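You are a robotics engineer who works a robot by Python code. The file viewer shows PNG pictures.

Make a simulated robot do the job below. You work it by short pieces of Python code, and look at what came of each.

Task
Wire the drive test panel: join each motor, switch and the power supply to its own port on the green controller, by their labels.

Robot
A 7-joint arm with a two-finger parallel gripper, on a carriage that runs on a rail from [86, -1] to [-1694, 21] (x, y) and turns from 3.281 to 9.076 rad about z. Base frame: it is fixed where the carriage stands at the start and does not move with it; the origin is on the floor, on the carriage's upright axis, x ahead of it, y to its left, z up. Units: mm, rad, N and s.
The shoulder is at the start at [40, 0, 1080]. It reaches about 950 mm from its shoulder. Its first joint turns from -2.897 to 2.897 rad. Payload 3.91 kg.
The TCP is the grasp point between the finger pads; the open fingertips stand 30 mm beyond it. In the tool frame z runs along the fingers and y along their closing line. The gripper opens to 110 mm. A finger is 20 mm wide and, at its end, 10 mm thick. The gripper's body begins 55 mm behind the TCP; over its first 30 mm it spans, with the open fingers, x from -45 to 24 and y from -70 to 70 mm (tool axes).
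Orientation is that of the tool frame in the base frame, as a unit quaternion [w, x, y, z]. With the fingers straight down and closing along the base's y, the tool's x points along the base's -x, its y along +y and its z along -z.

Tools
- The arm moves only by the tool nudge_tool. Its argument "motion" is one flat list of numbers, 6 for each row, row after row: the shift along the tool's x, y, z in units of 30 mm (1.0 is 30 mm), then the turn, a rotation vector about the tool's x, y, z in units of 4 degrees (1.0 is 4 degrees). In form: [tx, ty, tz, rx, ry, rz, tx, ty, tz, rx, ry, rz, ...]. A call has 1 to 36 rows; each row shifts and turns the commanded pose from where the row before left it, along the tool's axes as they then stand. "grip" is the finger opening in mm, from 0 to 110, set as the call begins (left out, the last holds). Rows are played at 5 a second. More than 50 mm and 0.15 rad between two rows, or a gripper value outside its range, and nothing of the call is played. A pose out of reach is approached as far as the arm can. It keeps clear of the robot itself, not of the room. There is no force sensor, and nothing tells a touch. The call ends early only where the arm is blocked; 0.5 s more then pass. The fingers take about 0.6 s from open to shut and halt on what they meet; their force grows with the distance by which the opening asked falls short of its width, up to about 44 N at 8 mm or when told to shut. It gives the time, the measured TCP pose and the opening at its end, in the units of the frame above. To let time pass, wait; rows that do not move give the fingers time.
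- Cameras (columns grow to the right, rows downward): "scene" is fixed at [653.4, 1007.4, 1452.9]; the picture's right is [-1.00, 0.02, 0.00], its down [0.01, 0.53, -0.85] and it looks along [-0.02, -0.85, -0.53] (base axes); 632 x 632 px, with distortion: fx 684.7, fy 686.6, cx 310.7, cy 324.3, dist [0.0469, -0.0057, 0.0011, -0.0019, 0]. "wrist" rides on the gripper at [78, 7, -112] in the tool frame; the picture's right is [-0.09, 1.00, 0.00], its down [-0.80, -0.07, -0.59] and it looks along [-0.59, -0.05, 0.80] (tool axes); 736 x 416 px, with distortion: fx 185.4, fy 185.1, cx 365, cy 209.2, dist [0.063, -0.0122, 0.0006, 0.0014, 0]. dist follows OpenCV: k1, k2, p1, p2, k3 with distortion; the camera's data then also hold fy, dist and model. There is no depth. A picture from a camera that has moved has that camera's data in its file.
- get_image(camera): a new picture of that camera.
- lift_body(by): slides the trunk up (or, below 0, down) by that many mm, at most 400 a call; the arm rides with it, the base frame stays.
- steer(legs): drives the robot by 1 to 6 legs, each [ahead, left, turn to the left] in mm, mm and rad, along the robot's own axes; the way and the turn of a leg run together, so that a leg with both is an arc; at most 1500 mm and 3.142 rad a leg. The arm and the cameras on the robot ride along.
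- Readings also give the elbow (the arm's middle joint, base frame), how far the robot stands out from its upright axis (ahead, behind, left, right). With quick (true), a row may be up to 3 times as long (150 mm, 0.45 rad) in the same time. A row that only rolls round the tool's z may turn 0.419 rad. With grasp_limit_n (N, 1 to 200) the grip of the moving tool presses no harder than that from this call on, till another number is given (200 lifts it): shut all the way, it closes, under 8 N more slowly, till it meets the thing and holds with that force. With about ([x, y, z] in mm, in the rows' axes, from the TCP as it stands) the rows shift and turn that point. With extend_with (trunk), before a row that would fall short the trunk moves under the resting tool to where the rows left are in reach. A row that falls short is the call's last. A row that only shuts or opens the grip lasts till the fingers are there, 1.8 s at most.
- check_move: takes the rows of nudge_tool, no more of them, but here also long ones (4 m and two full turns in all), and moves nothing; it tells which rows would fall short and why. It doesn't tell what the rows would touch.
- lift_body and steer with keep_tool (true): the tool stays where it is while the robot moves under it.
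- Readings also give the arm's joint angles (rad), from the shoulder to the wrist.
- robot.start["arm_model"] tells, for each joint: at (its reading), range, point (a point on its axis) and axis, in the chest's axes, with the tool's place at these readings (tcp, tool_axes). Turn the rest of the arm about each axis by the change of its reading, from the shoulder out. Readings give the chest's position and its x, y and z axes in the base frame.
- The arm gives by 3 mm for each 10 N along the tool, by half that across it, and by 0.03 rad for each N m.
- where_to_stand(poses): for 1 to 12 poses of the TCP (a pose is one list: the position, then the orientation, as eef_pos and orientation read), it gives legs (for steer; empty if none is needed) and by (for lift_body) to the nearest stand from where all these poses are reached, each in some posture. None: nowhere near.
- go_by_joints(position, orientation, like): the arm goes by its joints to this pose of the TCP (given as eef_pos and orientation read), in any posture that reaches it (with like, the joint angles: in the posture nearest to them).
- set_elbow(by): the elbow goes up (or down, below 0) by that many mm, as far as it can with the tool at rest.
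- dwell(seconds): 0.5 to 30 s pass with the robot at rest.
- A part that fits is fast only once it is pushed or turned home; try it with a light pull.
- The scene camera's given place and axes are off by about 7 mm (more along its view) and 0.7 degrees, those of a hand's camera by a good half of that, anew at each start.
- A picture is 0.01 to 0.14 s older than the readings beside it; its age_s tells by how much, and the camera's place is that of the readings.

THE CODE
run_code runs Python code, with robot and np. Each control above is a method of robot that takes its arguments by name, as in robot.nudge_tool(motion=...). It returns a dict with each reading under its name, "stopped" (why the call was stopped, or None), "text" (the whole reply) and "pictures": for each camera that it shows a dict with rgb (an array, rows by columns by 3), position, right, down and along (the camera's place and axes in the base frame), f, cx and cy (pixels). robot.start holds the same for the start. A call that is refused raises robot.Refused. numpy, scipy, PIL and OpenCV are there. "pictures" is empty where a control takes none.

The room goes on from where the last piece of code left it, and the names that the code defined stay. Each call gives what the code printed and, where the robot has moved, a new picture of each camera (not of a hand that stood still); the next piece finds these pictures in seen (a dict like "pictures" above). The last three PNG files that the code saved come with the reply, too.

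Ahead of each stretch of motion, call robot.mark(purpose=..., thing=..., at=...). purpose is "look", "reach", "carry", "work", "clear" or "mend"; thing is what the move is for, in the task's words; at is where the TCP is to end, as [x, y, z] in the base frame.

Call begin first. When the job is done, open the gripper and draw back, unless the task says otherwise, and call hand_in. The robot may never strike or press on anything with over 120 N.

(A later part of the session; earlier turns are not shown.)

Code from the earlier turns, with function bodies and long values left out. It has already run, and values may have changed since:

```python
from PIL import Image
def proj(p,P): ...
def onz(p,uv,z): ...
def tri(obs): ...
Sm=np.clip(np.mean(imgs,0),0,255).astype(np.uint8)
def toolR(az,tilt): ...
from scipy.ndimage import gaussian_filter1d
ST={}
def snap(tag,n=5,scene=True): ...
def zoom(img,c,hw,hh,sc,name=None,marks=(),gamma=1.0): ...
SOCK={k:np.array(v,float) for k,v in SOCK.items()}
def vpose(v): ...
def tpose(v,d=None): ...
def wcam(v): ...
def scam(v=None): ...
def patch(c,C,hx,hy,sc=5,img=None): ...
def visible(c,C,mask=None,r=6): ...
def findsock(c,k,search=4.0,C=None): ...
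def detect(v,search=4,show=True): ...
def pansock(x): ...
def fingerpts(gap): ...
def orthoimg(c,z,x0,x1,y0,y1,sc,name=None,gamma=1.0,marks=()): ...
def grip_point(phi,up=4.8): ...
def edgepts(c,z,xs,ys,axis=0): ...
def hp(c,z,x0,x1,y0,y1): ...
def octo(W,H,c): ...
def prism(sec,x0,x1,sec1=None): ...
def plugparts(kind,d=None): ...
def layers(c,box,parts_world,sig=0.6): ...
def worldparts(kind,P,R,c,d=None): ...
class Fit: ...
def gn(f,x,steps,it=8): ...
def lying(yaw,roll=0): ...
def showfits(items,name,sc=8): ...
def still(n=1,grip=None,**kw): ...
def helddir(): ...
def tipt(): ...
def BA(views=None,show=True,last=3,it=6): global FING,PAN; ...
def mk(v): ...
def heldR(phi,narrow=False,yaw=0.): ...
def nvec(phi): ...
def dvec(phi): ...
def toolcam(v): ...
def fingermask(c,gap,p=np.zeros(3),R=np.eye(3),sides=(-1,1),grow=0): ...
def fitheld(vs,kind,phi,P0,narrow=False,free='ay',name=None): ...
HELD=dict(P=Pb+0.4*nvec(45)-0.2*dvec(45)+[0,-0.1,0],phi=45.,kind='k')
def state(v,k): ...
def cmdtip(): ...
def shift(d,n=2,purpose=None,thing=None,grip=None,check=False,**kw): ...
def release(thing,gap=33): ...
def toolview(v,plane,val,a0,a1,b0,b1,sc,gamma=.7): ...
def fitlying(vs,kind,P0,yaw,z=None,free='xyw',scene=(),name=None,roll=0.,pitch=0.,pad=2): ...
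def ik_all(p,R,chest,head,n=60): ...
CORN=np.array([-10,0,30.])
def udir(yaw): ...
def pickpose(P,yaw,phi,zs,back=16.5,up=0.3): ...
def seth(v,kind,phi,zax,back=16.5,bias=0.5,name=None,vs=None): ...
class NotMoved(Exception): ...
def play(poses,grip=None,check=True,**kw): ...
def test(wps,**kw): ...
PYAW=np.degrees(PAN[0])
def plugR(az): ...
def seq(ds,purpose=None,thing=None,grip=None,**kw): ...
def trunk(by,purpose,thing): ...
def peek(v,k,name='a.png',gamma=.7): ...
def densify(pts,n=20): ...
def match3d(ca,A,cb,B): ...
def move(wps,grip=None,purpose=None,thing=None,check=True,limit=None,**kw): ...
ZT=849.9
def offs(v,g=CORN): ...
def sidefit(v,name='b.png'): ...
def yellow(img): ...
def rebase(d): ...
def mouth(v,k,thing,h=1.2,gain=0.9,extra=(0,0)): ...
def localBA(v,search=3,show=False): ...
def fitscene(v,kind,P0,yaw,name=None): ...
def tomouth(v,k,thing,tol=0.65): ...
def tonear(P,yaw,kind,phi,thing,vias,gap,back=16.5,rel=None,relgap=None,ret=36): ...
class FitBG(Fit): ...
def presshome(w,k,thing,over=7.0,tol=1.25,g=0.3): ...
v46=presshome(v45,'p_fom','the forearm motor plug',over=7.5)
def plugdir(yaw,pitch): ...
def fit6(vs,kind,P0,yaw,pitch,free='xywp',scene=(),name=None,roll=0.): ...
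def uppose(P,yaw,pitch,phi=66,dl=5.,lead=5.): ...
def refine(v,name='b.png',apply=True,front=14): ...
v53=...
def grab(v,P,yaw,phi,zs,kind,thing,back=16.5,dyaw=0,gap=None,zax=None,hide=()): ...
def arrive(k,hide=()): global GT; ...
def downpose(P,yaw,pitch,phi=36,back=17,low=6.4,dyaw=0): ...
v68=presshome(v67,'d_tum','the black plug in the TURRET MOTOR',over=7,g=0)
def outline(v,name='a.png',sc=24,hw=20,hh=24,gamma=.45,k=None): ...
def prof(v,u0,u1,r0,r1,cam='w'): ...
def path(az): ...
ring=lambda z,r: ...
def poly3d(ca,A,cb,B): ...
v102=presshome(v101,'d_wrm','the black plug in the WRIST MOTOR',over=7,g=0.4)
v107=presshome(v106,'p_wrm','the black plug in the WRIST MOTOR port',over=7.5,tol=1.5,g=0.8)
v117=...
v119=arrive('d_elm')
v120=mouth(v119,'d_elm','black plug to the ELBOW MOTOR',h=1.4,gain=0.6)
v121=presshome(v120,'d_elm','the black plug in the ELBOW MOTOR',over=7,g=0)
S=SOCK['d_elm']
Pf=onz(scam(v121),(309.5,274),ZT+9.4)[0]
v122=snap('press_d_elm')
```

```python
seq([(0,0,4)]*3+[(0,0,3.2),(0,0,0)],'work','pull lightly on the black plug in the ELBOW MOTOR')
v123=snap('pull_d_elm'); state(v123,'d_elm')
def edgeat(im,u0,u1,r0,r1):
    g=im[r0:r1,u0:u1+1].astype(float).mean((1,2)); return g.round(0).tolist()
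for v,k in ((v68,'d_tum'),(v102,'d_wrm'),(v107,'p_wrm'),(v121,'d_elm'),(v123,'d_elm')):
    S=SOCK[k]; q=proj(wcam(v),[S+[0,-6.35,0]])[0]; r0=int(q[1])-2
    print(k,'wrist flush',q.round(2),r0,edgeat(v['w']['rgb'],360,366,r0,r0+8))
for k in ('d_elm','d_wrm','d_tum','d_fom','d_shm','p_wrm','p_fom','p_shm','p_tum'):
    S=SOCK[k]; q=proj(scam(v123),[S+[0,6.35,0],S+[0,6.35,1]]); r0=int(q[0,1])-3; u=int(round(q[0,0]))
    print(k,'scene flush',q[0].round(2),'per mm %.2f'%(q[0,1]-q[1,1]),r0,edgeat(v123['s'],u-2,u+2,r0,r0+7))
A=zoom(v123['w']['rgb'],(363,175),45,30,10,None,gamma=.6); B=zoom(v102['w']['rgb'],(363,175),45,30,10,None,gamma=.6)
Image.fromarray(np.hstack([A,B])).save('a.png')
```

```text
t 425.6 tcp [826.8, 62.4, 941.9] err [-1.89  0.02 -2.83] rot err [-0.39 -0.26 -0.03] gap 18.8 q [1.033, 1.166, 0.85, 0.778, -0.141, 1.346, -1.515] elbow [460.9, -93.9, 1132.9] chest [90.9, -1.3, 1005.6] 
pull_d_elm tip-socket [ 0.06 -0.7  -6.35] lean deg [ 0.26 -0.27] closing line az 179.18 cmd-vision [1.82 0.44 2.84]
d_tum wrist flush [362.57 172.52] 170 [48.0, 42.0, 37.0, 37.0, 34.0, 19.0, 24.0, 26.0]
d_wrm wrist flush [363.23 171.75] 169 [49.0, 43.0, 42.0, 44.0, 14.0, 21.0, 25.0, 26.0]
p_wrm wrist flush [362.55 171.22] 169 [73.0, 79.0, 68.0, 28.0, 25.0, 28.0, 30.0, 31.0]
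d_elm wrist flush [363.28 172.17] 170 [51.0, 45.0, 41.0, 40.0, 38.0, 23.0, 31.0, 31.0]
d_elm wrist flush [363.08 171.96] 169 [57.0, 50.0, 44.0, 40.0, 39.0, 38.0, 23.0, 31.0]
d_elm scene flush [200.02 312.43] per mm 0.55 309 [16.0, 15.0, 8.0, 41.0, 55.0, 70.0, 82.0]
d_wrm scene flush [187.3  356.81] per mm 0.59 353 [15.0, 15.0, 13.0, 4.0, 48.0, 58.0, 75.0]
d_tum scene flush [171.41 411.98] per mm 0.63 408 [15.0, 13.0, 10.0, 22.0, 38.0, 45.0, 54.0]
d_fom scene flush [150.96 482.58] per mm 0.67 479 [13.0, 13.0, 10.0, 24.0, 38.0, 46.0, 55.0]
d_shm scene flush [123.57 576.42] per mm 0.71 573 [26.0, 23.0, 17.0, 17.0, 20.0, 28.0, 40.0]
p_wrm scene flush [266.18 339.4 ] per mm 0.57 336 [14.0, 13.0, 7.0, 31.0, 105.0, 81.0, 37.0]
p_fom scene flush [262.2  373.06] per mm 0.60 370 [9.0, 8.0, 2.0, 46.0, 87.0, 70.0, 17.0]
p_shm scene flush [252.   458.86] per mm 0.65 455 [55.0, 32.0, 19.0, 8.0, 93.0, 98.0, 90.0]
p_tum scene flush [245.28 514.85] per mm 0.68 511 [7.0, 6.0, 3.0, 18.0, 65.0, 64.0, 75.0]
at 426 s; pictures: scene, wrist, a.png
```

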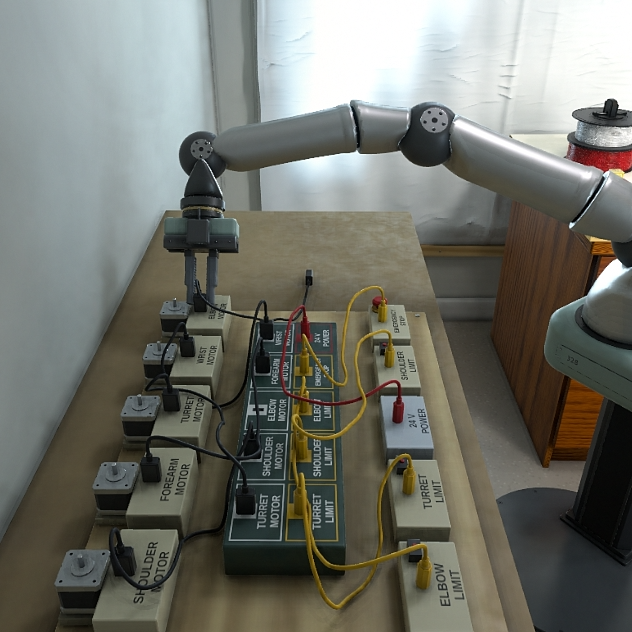

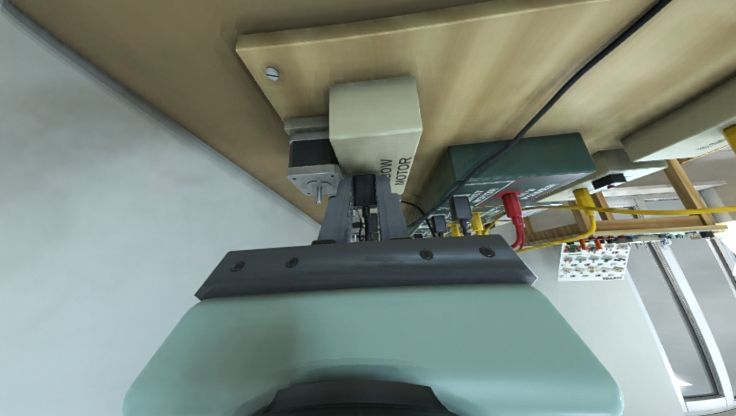

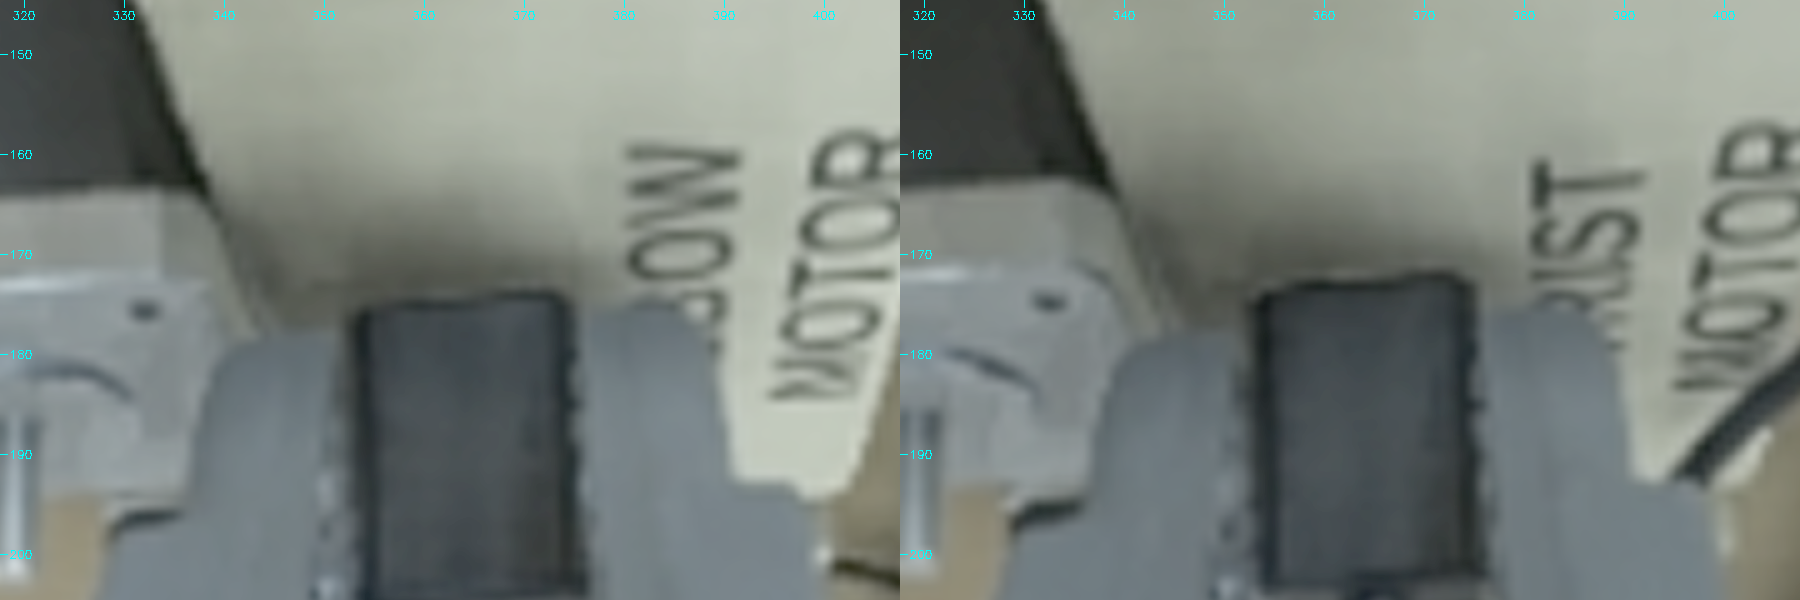

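```python
cs=scam(v123)
for nm,obs in {'screw -y':[(wcam(v119),(329.5,159.4)),(wcam(v123),(332,175.6)),(cs,(186.3,302.0))],'screw +y':[(wcam(v119),(339,177)),(cs,(183,312))]}.items():
    X,e=tri(obs); print(nm,X-SOCK['d_elm'],np.round(e,2))
zt=X[2]
print('plate edge',onz(wcam(v119),[(337.5,158),(341,166),(345,174)],zt)-SOCK['d_elm'])
for v,k in ((v123,'d_elm'),(v68,'d_tum'),(v102,'d_wrm')):
    p,R=tpose(v); g=v['rd']['finger_gap']; print(k,[(p+R@np.array([10,s*(g/2+10),30])-SOCK[k]).round(1) for s in (1,-1)])
print([(n,globals()[n]['tag']) for n in ['v%d'%i for i in range(58)] if 'd_fom' in globals()[n]['tag'] or 'd_shm' in globals()[n]['tag'] or 'p_shm' in globals()[n]['tag'] or 'p_fom' in globals()[n]['tag']])
A=zoom(v119['w']['rgb'],(340,165),35,35,12,None,gamma=.7); B=zoom(v123['s'],(190,305),21,21,20,None,gamma=.6)
Image.fromarray(np.hstack([A,B])).save('a.png')
```

```text
screw -y [ 24.57 -16.36   5.89] [0.67 0.51 0.43]
screw +y [24.47 14.59  5.63] [0.17 0.17]
plate edge [[ 18.31 -17.57   5.63]
 [ 18.1   -5.15   5.63]
 [ 17.4    9.52   5.63]]
d_elm [array([-19.3,  -9.1,   5.4]), array([19.5, -9.7,  5.6])]
d_tum [array([-19.6,  -8.1,   4.4]), array([19.1, -8.7,  4.5])]
d_wrm [array([-19. ,  -8.3,   5. ]), array([19.6, -8.8,  5.3])]
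[('v46', 'pull_p_fom'), ('v51', 'mouth_d_fom'), ('v52', 'mouth_d_fom'), ('v53', 'pull_d_fom')]
at 426 s; pictures: a.png
```

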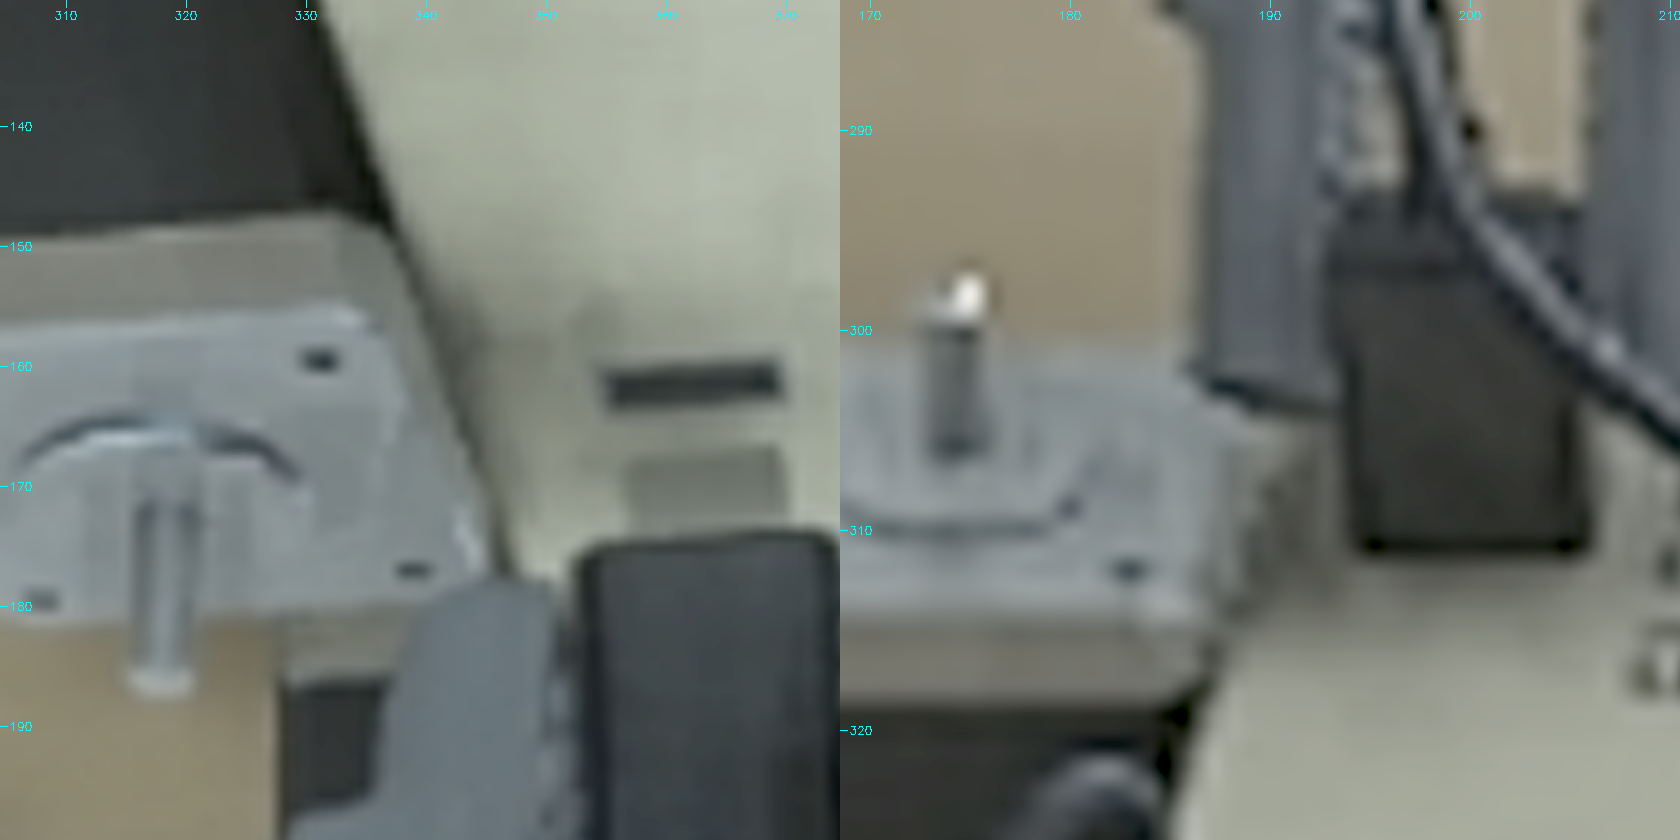

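```python
for i in range(10,54):
    v=globals()['v%d'%i]; p,R=tpose(v)
    for k in ('d_shm','d_fom','p_shm','p_fom'):
        if np.linalg.norm(p+R@np.array([5,0,38])-SOCK[k])<14: 
            g=v['rd']['finger_gap']; print(i,v['tag'],k,'gap',g,'z',R[:,2].round(2),'x',R[:,0].round(2),[(p+R@np.array([sx*10,s*(g/2+10),30])-SOCK[k]).round(1) for s in (1,-1) for sx in (1,-1)])
for v,k in ((v53,'d_fom'),(v46,'p_fom')):
    S=SOCK[k]; q=proj(wcam(v),[S+[0,-6.35,0]])[0]; r0=int(q[1])-2
    print(k,'wrist flush',q.round(2),r0,edgeat(v['w']['rgb'],360,366,r0,r0+8))
A=zoom(v53['w']['rgb'],(363,175),45,30,10,None,gamma=.6); B=zoom(v68['w']['rgb'],(363,175),45,30,10,None,gamma=.6)
Image.fromarray(np.hstack([A,B])).save('a.png')
```

```text
10 mouth p_shm gap 18.5 z [ 0.01  0.7  -0.71] x [-0.   -0.71 -0.7 ] [array([-19.7,  -7.3,  14.8]), array([-19.6,   6.9,  28.9]), array([18.8, -7.6, 14.9]), array([18.9,  6.6, 29. ])]
11 half p_shm gap 18.5 z [ 0.01  0.71 -0.71] x [-0.   -0.71 -0.71] [array([-19.6,  -6.9,  11.4]), array([-19.6,   7.2,  25.5]), array([18.9, -7.2, 11.5]), array([18.9,  6.9, 25.7])]
12 half2 p_shm gap 18.5 z [ 0.01  0.71 -0.7 ] x [-0.   -0.7  -0.71] [array([-19.4,  -7. ,   9. ]), array([-19.4,   7. ,  23.2]), array([19.1, -7.3,  9.2]), array([19.1,  6.7, 23.4])]
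13 home p_shm gap 18.5 z [ 0.01  0.71 -0.7 ] x [-0.   -0.7  -0.71] [array([-19.3,  -6.9,   4.9]), array([-19.3,   7.1,  19.1]), array([19.2, -7.3,  5. ]), array([19.2,  6.8, 19.3])]
14 home2 p_shm gap 18.5 z [ 0.01  0.72 -0.7 ] x [-0.   -0.7  -0.72] [array([-19.3,  -7. ,   4.8]), array([-19.2,   6.9,  19.1]), array([19.2, -7.4,  4.9]), array([19.3,  6.6, 19.3])]
15 pull p_shm gap 18.5 z [ 0.01  0.7  -0.71] x [-0.   -0.71 -0.7 ] [array([-19.2,  -6.8,   4.9]), array([-19.1,   7.3,  19. ]), array([19.3, -7.1,  5. ]), array([19.4,  7. , 19.1])]
46 pull_p_fom p_fom gap 18.6 z [ 0.02  0.59 -0.81] x [-0.01 -0.81 -0.59] [array([-19.2,  -8.2,   4.5]), array([-19. ,   8. ,  16.2]), array([19.4, -8.9,  4.8]), array([19.6,  7.3, 16.6])]
d_fom wrist flush [366.08 200.97] 198 [21.0, 20.0, 18.0, 26.0, 28.0, 28.0, 28.0, 31.0]
p_fom wrist flush [362.99 172.31] 170 [71.0, 82.0, 78.0, 67.0, 26.0, 31.0, 34.0, 33.0]
at 426 s; pictures: a.png
```

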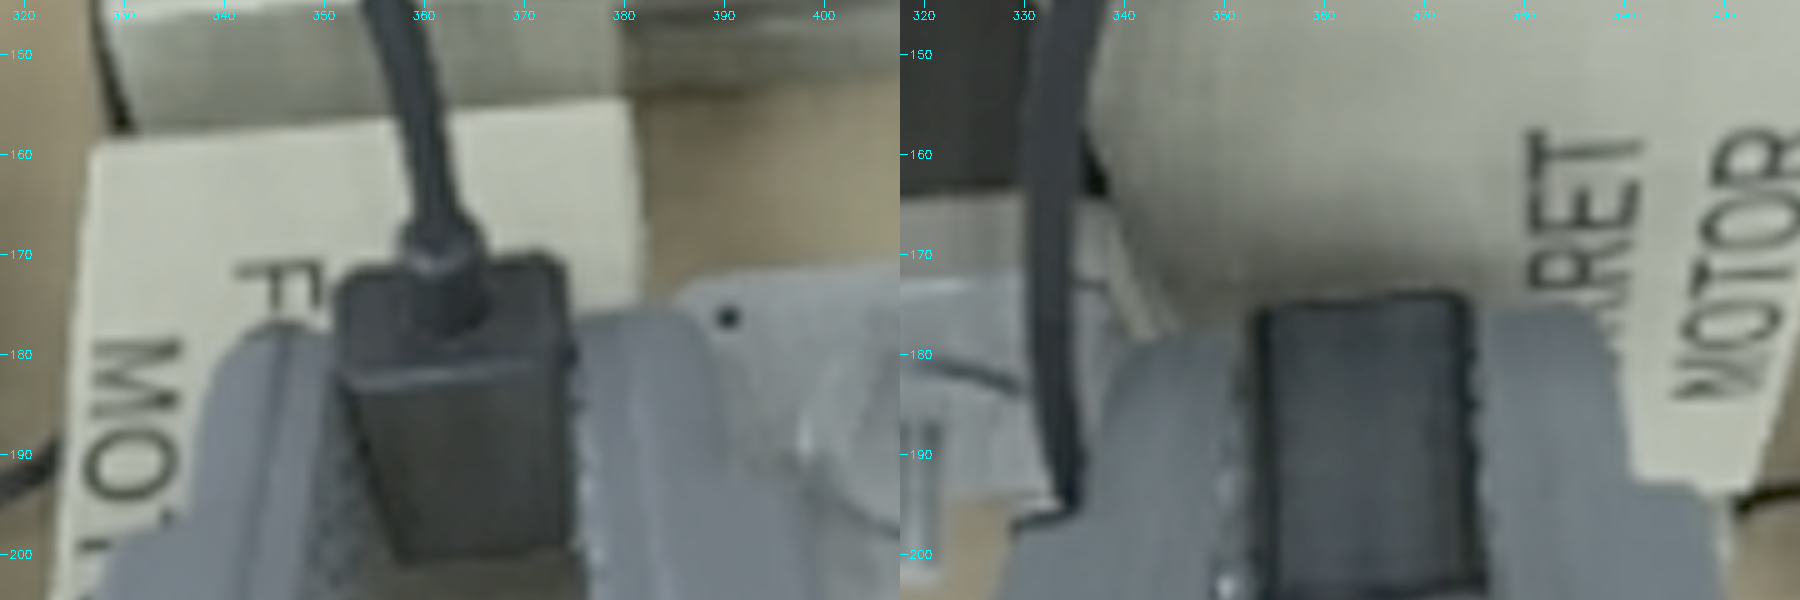

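```python
for i in range(16,54):
    v=globals()['v%d'%i]; p,R=tpose(v)
    for k in ('d_shm','d_fom'):
        if np.linalg.norm(p+R@CORN-SOCK[k])<25: 
            g=v['rd']['finger_gap']; print(i,v['tag'],k,'gap',g,'z',R[:,2].round(2),[(p+R@np.array([sx*10,s*(g/2+10),30])-SOCK[k]).round(1) for s in (1,-1) for sx in (-1,)],'cmd-vis',offs(v).round(1))
S=SOCK['d_fom']; print(proj(wcam(v53),[S+[0,-6.35,0],S+[0,-6.35,1]]))
print(edgeat(v53['w']['rgb'],361,369,196,205))
```

```text
24 near_dshm d_shm gap 12.0 z [ 0.94 -0.01 -0.34] [array([ -1.7, -17.2,  20.5]), array([-1.2, 14.8, 20.5])] cmd-vis [-1.6  1.2  3.6]
25 mouth_dshm d_shm gap 12.0 z [ 0.94 -0.01 -0.34] [array([ -2.3, -14.3,  15.8]), array([-1.8, 17.7, 15.7])] cmd-vis [-1.3 -0.2  3.4]
26 mouth2_dshm d_shm gap 12.0 z [ 0.94 -0.01 -0.34] [array([ -1. , -16.5,  16.6]), array([-0.6, 15.5, 16.5])] cmd-vis [-2.2  0.6  2.9]
27 mouth3_dshm d_shm gap 12.0 z [ 0.94 -0.01 -0.34] [array([ -2. , -15.9,  14.7]), array([-1.6, 16.1, 14.7])] cmd-vis [-2.   0.5  3.1]
28 home_dshm d_shm gap 12.0 z [ 0.95 -0.01 -0.33] [array([ -2. , -15.7,   5.7]), array([-1.6, 16.2,  5.7])] cmd-vis [-1.9  0.4 -2.3]
29 pull_dshm d_shm gap 12.0 z [ 0.94 -0.01 -0.34] [array([ -1.9, -15.7,   5.8]), array([-1.6, 16.3,  5.7])] cmd-vis [-2.   0.4  4.3]
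50 near_dfom d_fom gap 18.7 z [ 0.01  0.92 -0.4 ] [array([18.2, -4.1, 19.9]), array([-20.5,  -3.6,  19.7])] cmd-vis [ 1.1 -0.5  1.3]
51 mouth_d_fom d_fom gap 18.7 z [ 0.01  0.92 -0.4 ] [array([19.1, -6. , 15.4]), array([-19.6,  -5.5,  15.1])] cmd-vis [ 0.7  1.3 -0.4]
52 mouth_d_fom d_fom gap 18.7 z [ 0.01  0.92 -0.4 ] [array([18.4, -4.3, 12.9]), array([-20.3,  -3.8,  12.6])] cmd-vis [1.4 0.7 0.1]
53 pull_d_fom d_fom gap 18.7 z [ 0.01  0.92 -0.4 ] [array([18.8, -4.2,  4.2]), array([-19.9,  -3.7,   3.9])] cmd-vis [1.1 0.6 1.4]
[[366.08 200.97]
 [366.   200.38]]
[22.0, 22.0, 21.0, 20.0, 17.0, 26.0, 27.0, 27.0, 28.0]
at 426 s; pictures: none, as the robot has not moved
```

```python
robot.mark(purpose='mend',thing='take the ELBOW MOTOR plug higher up',at=(ST['p']+[0,0,2]).tolist())
seq([(0,0,0),(0,0,1.0),(0,0,1.0)],'mend','take the ELBOW MOTOR plug higher up',grip=23)
still(1,0)
v124=snap('regrip_d_elm'); p,R=tpose(v124); g=v124['rd']['finger_gap']
print('outer corner',(p+R@np.array([10,-(g/2+10),30])-SOCK['d_elm']).round(1))
Pw,q,_=fitheld([v124],'k',HELD['phi'],HELD['P']+3*dvec(HELD['phi']),free='ay',name='c.png'); print(Pw,q); HELD['P']=Pw; GT=tipt(); state(v124,'d_elm'); peek(v124,'d_elm')
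```

```text
t 426.6 tcp [825.4, 61.6, 944.8] err [-3.29 -0.78 -1.93] rot err [-0.39 -0.26 -0.03] gap 22.5 q [1.035, 1.161, 0.85, 0.777, -0.14, 1.351, -1.513] elbow [463.5, -89.8, 1135.0] chest [90.5, -1.3, 1005.9] 
t 427.2 tcp [825.4, 61.5, 944.9] err [-3.29 -0.88 -1.83] rot err [-0.39 -0.26 -0.03] gap 18.8 q [1.035, 1.161, 0.85, 0.777, -0.14, 1.351, -1.513] elbow [463.5, -89.8, 1135.0] chest [90.5, -1.3, 1005.9] 
outer corner [ 19.  -10.    8.7]
[ 6.99  0.32 40.77] {'a': np.float64(0.93), 'y': np.float64(0.06)}
regrip_d_elm tip-socket [-0.5  -1.03 -7.13] lean deg [ 0.22 -0.29] closing line az 179.24 cmd-vision [2.33 0.77 1.68]
at 427 s; pictures: scene, wrist, c.png, a.png
```

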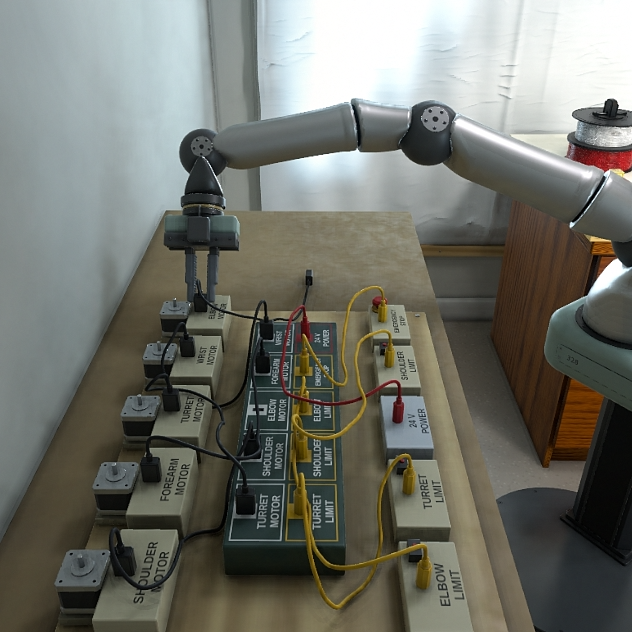

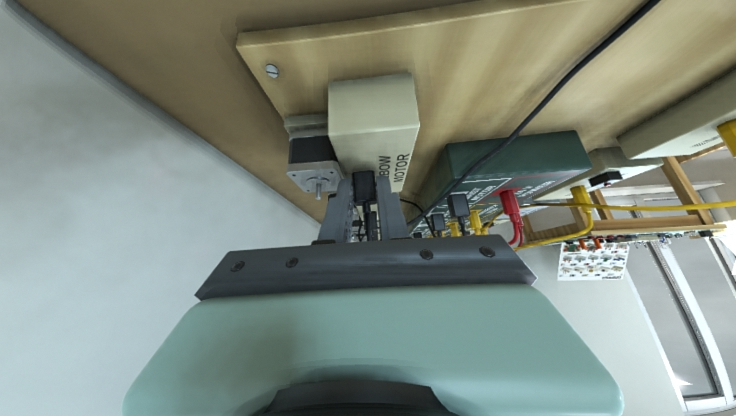

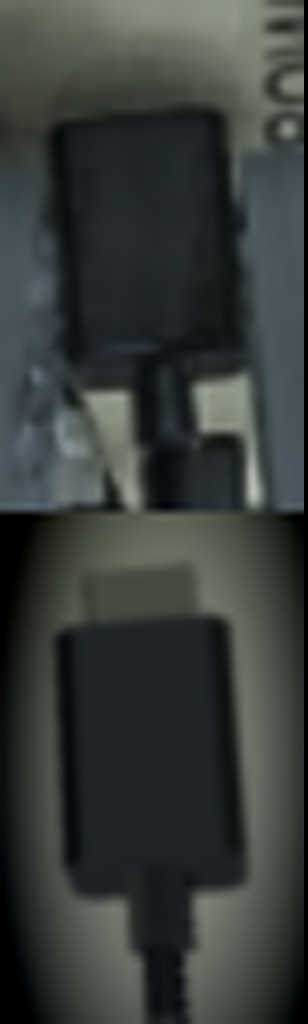

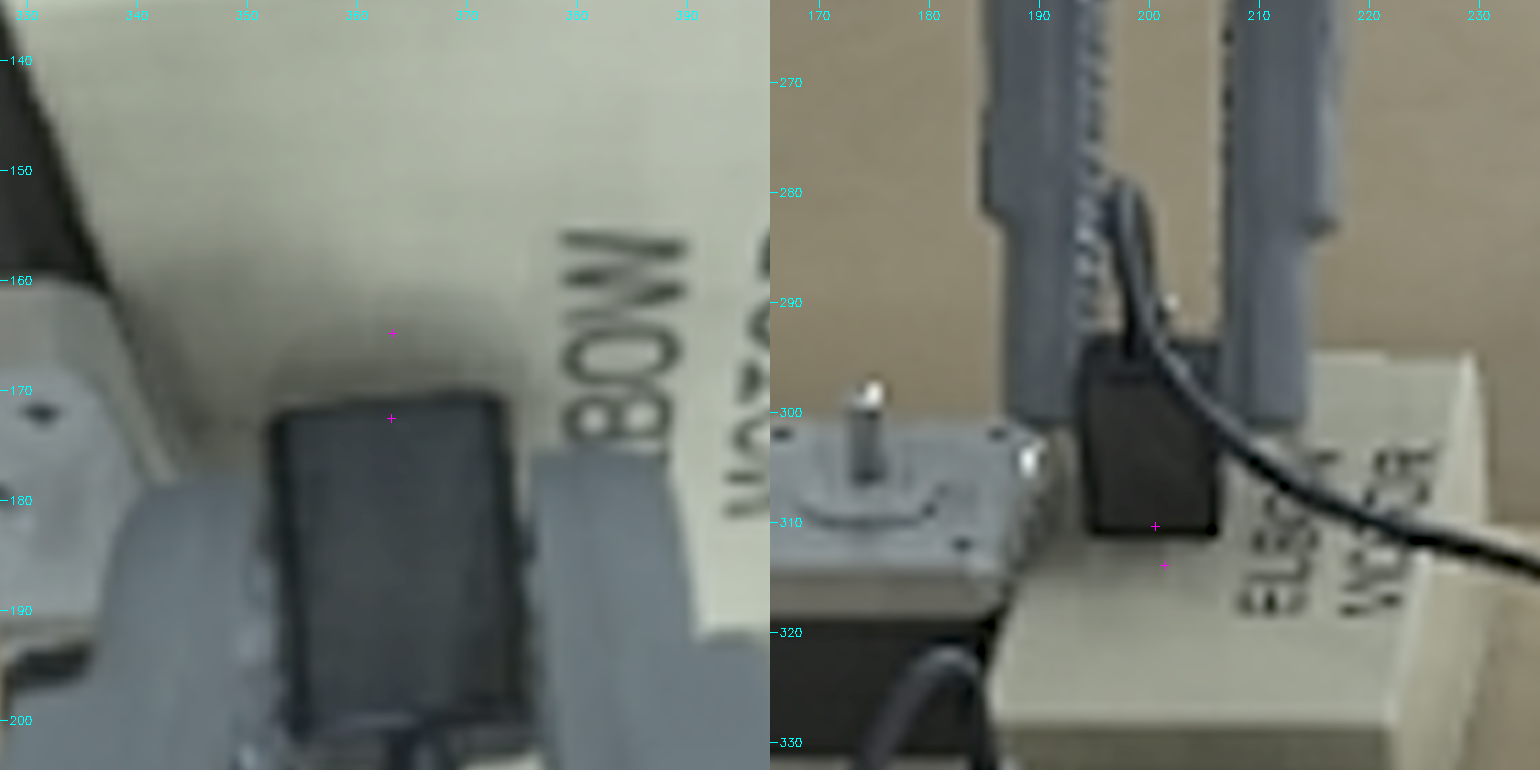

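```python
seq([(0.1,0.1,-2.6)]*4+[(0,0,0)]+[(0,0,3.5)]*3+[(0,0,0)],'work','press the black plug in the ELBOW MOTOR home and pull lightly')
v125=snap('pull_d_elm'); state(v125,'d_elm'); peek(v125,'d_elm')
S=SOCK['d_elm']; q=proj(wcam(v125),[S+[0,-6.35,0]])[0]; r0=int(q[1])-2
print('wrist flush',q.round(2),r0,edgeat(v125['w']['rgb'],360,366,r0,r0+8))
print('scene',edgeat(v125['s'],198,202,309,316))
p,R=tpose(v125); print('outer corner',(p+R@np.array([10,-(9.4+10),30])-S).round(1))
```

```text
t 429.1 tcp [827.4, 61.8, 944.3] err [-1.69 -0.98 -2.53] rot err [-0.05  0.18  0.2 ] gap 18.7 q [1.025, 1.173, 0.848, 0.75, -0.138, 1.37, -1.517] elbow [464.3, -86.3, 1131.8] chest [90.5, -1.3, 1005.7] 
pull_d_elm tip-socket [-0.08 -0.67 -8.09] lean deg [-0.17 -0.06] closing line az 179.44 cmd-vision [2.31 0.81 2.75]
wrist flush [362.94 169.69] 167 [69.0, 63.0, 57.0, 52.0, 29.0, 22.0, 29.0, 30.0]
scene [16.0, 15.0, 12.0, 6.0, 78.0, 83.0, 91.0]
outer corner [19.6 -9.6  7.6]
at 429 s; pictures: scene, wrist, a.png
```

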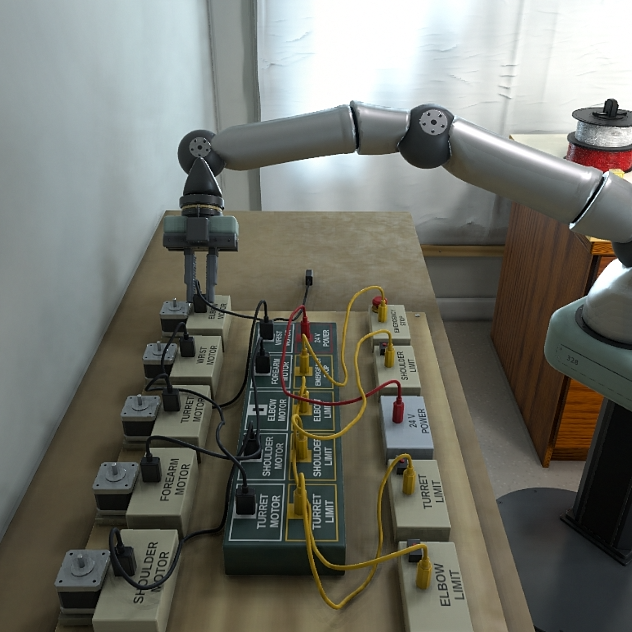

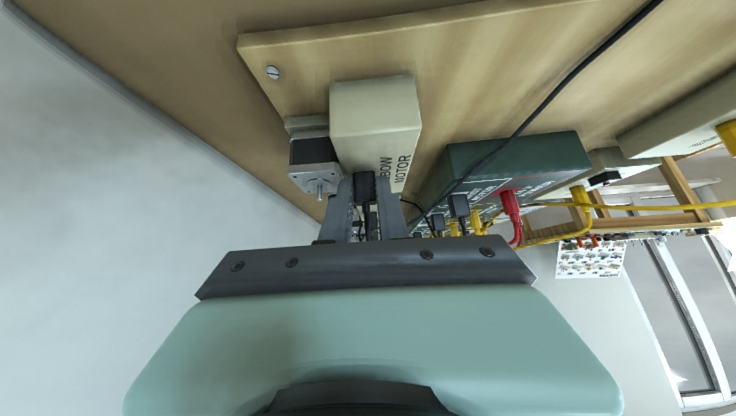

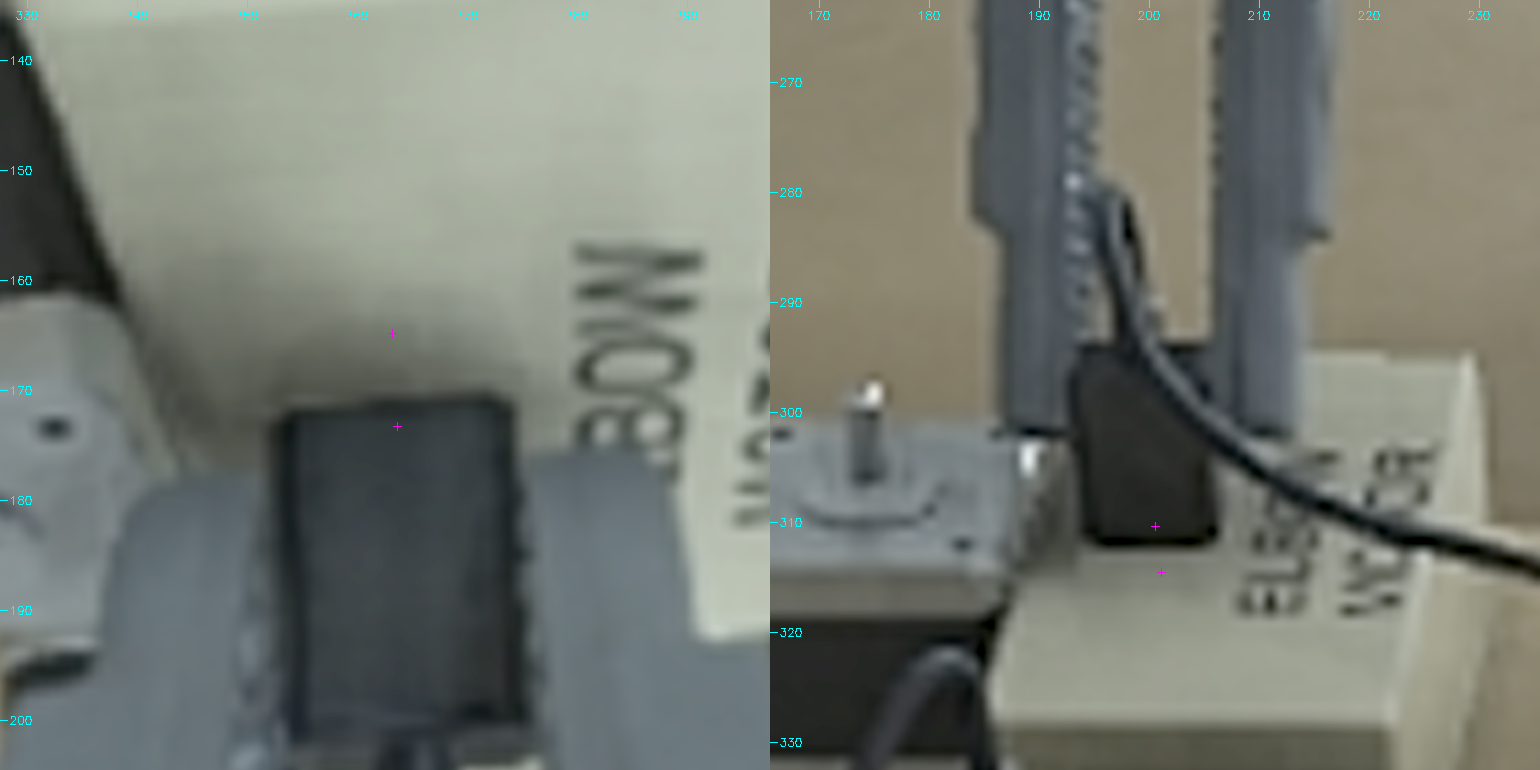

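```python
def seat(v,k,kind,show=None):
    cs=scam(v); Rw=toolR(270+PYAW,-36)@heldR(36,False); S=SOCK[k]
    F=FitBG(cs,kind,S+[0,0,0.5],Rw,Sm,mask=np.zeros((632,632),np.uint8),pad=3)
    hs=np.arange(-2,4.01,0.25); xs=np.arange(-1,1.01,0.5)
    c=np.array([[np.sqrt(1+(F.res(S+[x,0,h],Rw)/2)**2).sum() for h in hs] for x in xs]); j=c.min(1).argmin(); cc=gaussian_filter1d(c[j],1,mode='nearest'); i=cc.argmin(); h=hs[i]
    if 0<i<len(hs)-1: h+=0.125*(cc[i-1]-cc[i+1])/(cc[i-1]-2*cc[i]+cc[i+1])
    return h,(F,S+[xs[j],0,h],Rw,None)
for v in (v117,v125):
    out=[]; 
    for k in ('d_wrm','d_tum','d_fom','d_shm','p_wrm','p_fom','p_shm','p_tum'):
        h,f=seat(v,k,'k'); out.append(f); print(k,'%.2f'%h,end=' | ')
    print()
showfits(out,'a.png',6)
```

```text
d_wrm -0.41 | d_tum 1.09 | d_fom -0.14 | d_shm -0.05 | p_wrm 0.27 | p_fom 0.67 | p_shm 0.78 | p_tum 0.57 | 
d_wrm -0.28 | d_tum 0.96 | d_fom -0.12 | d_shm -0.06 | p_wrm 0.41 | p_fom 0.65 | p_shm 0.77 | p_tum 0.58 |
at 429 s; pictures: a.png
```

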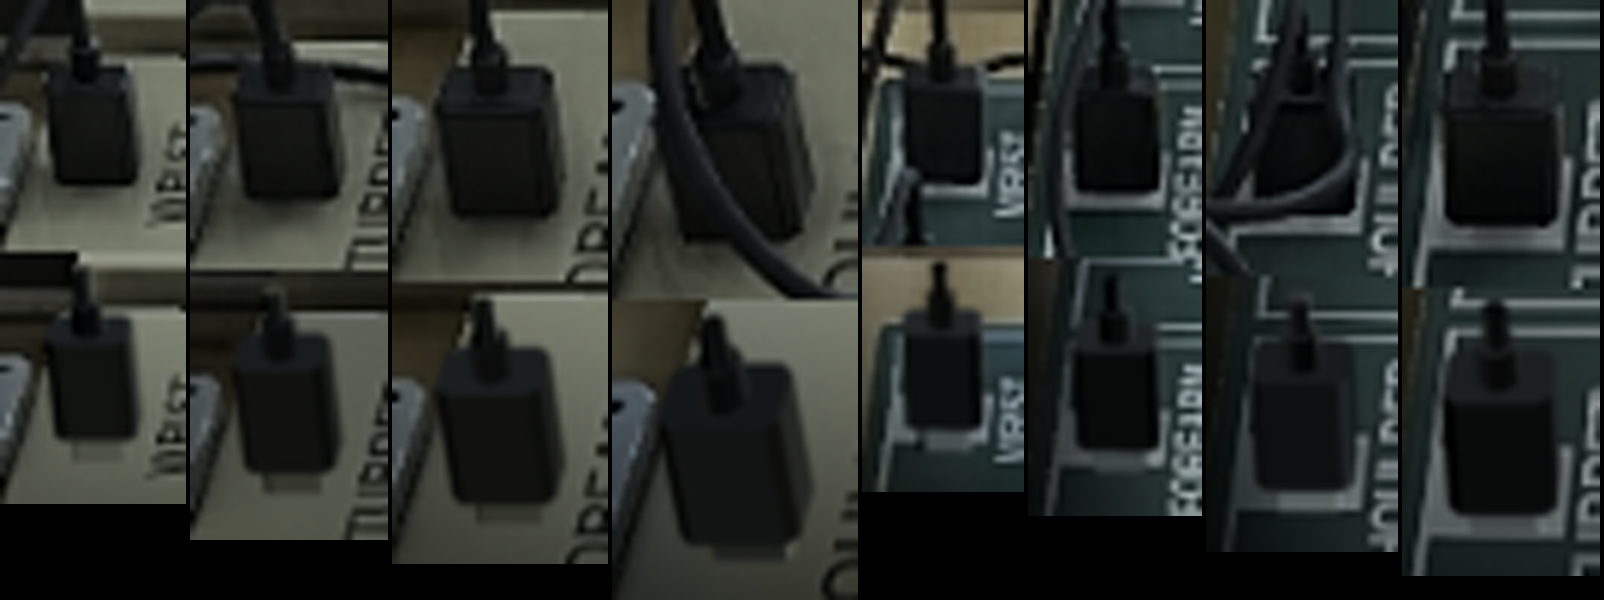

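```python
Pf=np.array([655.7,-134.5,859.3]); yf=267.6
C=Pf-17*udir(yf); C[2]=852.6; R=toolR(yf,54)
G0=ST['p']+ST['R']@CORN; z=ST['R'][:,2]
wps=[(G0-42*z+[0,0,4],ST['R'],14),(np.array([790,-5,995.]),toolR(269,-17)),(np.array([705,-75,975.]),toolR(268,24)),(C-8*udir(yf)+[0,0,66],toolR(yf,49)),(C-3*udir(yf)+[0,0,27],R,18)]
print(test(wps+[(C,R)],g=CORN,v=42,w=0.135))
release('black plug in the ELBOW MOTOR',26)
move(wps,g=CORN,v=42,w=0.135,purpose='reach',thing='free black plug of the elbow motor lead')
v126=snap('over')
P,yaw,pitch=fit6([v126],'k',Pf,yf,0,free='xyw',name='a.png',roll=90)[:3]
cw=wcam(v126); zoom(v126['w']['rgb'],(363,190),40,40,11,'b.png',gamma=.7)
```

```text
every row is in reach
t 429.7 tcp [827.3, 61.4, 945.4] err [-1.79 -1.38 -1.43] rot err [-0.13 -0.36  0.02] gap 26.0 q [1.026, 1.169, 0.848, 0.754, -0.138, 1.363, -1.52] elbow [466.5, -88.7, 1131.1] chest [90.5, -1.3, 1005.9] 
t 434.1 tcp [654.2, -97.4, 902.6] err [-3.11 -1.26 -2.72] rot err [-0.11  0.02  0.12] gap 26.0 q [0.766, 0.731, 0.295, 1.721, -1.199, 1.318, -0.707] elbow [398.8, -1.1, 1266.4] chest [90.5, -1.4, 1006.0] 
front [ 656.58 -131.62  859.3 ] yaw 269.0 pitch 0.0 roll 90.0 rms 0.63
at 434 s; pictures: scene, wrist, a.png, b.png
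```

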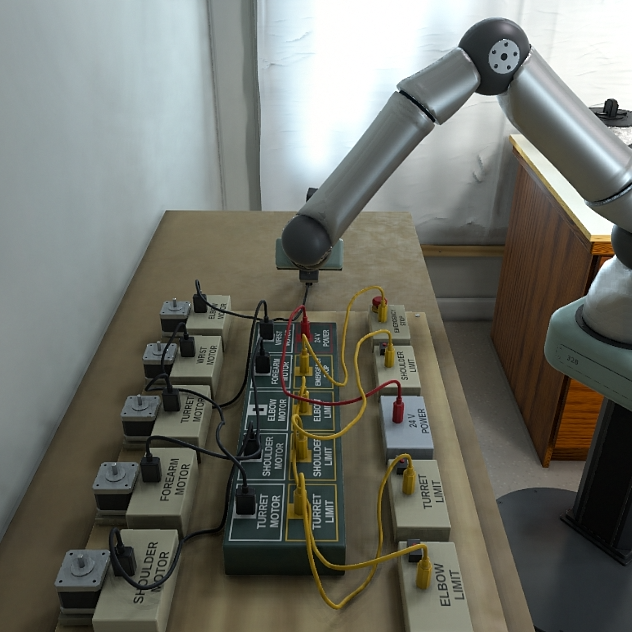

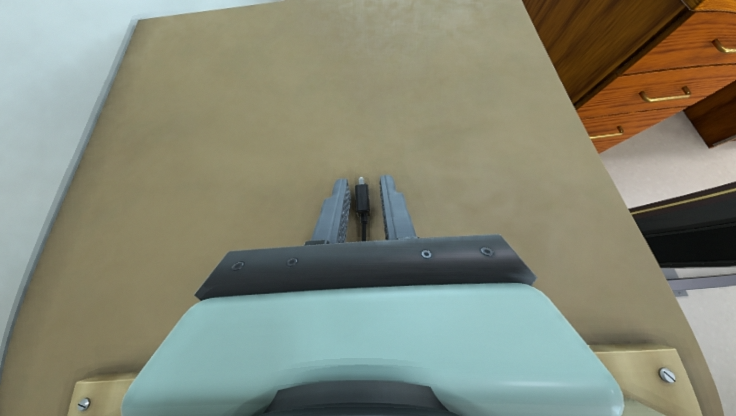

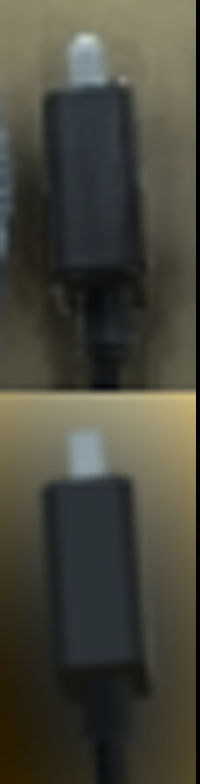

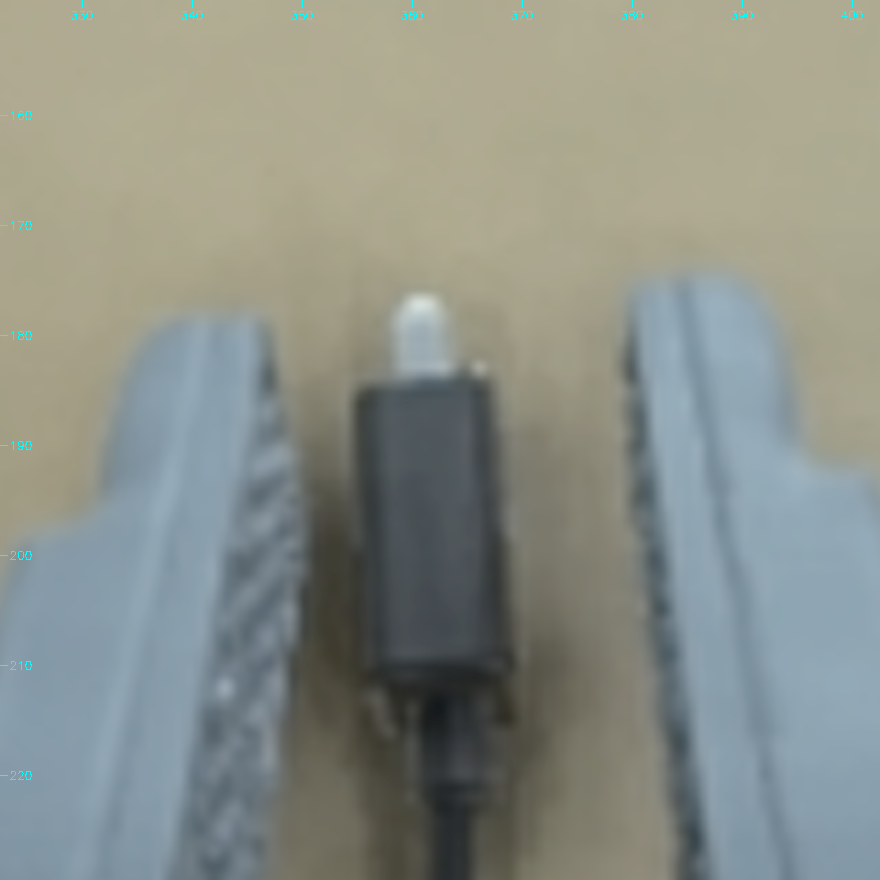

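```python
C=P-17.3*udir(yaw); C[2]=852.6; o=offs(v126)
move([(C+o*0.5,toolR(yaw-0.5,54))],g=CORN,v=11,purpose='reach',thing='free black plug of the elbow motor lead')
still(1,0)
v127=snap('got'); p,Rm=tpose(v127); print('corner',p+Rm@CORN)
Pq,yw,pq=fit6([v127],'k',P,yaw,0,free='xyw',roll=90)[:3]
Pt=Rm.T@(Pq-p); ph=float(np.degrees(np.arcsin(-Rm[2,2]))); print(Pt,ph,'ahead',(Pt-CORN)@dvec(ph),'delta',(Pt-CORN)@nvec(ph))
Pw,q,_=fitheld([v127],'k',ph,np.array([Pt[0],0.2,Pt[2]]),narrow=True,free='ay',name='a.png'); print(Pw,q)
HELD.update(P=Pw,phi=ph,kind='k',narrow=True)
GT=tipt(); T0=cmdtip(); S=SOCK['p_elm']; RP=plugR(180+PYAW); o=np.array([1.6,1.5,2.0])
wps=[(T0+[0,8,60],toolR(268,50),24),((688,-45,1010),toolR(257,16)),((750,110,1120),toolR(230,-20)),((755,258,1120),toolR(198,-35)),((716,321,1030),toolR(181,-36)),(S+o+[-14,0,46],RP,22),(S+o+[-14,0,11],RP,12),(S+o+[0,0,6.5],RP,8)]
print(test(wps,v=44,w=0.14))
```

```text
t 435.3 tcp [657.1, -96.7, 876.5] err [-1.85 -1.12 -3.38] rot err [-0.11 -0.05 -0.18] gap 26.0 q [0.752, 0.778, 0.279, 1.712, -1.218, 1.295, -0.674] elbow [416.8, -1.1, 1251.4] chest [90.6, -1.3, 1006.0] 
t 435.9 tcp [657.0, -96.7, 876.6] err [-1.95 -1.12 -3.28] rot err [ 0.07 -0.01 -0.11] gap 12.0 q [0.752, 0.778, 0.279, 1.712, -1.218, 1.295, -0.674] elbow [416.8, -1.1, 1251.4] chest [90.5, -1.3, 1006.0] 
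corner [ 657.07 -114.62  851.02]
front [ 656.25 -132.46  859.3 ] yaw 267.6 pitch 0.0 roll 90.0 rms 0.96
[ 7.19  0.3  39.59] 35.97639562308515 ahead 17.85434898779946 delta 8.276772699676254
[ 7.18  0.29 39.57] {'a': np.float64(-0.02), 'y': np.float64(0.09)}
every row is in reach
at 436 s; pictures: scene, wrist, a.png
```

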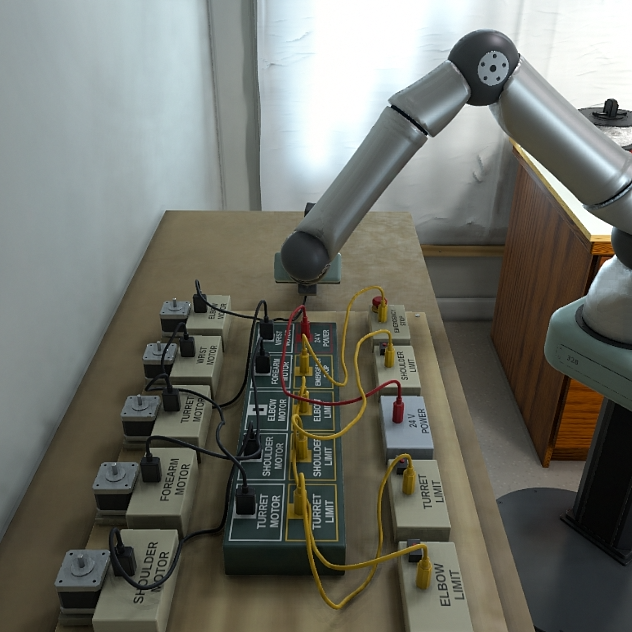

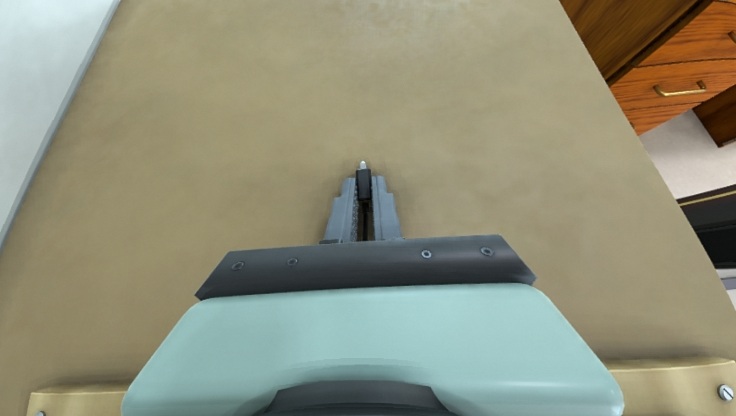

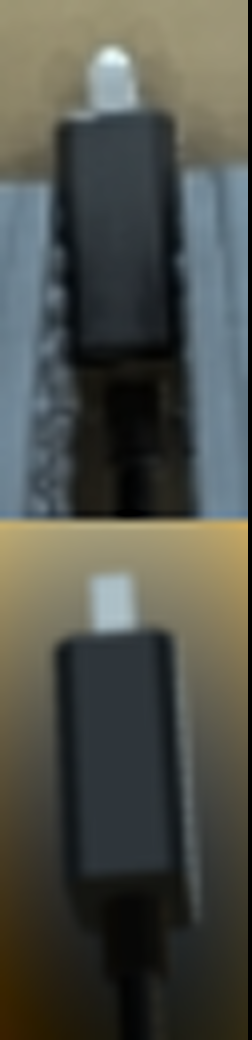

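```python
move(wps,v=44,w=0.14,purpose='carry',thing='black plug to the ELBOW MOTOR port')
v128=snap('near_p_elm'); state(v128,'p_elm'); peek(v128,'p_elm'); outline(v128,'b.png')
```

```text
t 442.4 tcp [703.8, 326.4, 957.3] err [-2.3  -1.34 -2.56] rot err [ 0.03 -0.24  0.27] gap 12.0 q [0.127, 0.578, 0.108, 1.623, -0.831, 0.546, 1.23] elbow [327.3, 143.5, 1302.8] chest [90.5, -1.3, 1005.7] 
near_p_elm tip-socket [-0.96  0.81  5.64] lean deg [ 0.25 -0.02] closing line az 89.45 cmd-vision [2.56 0.69 2.86]
at 442 s; pictures: scene, wrist, a.png, b.png
```

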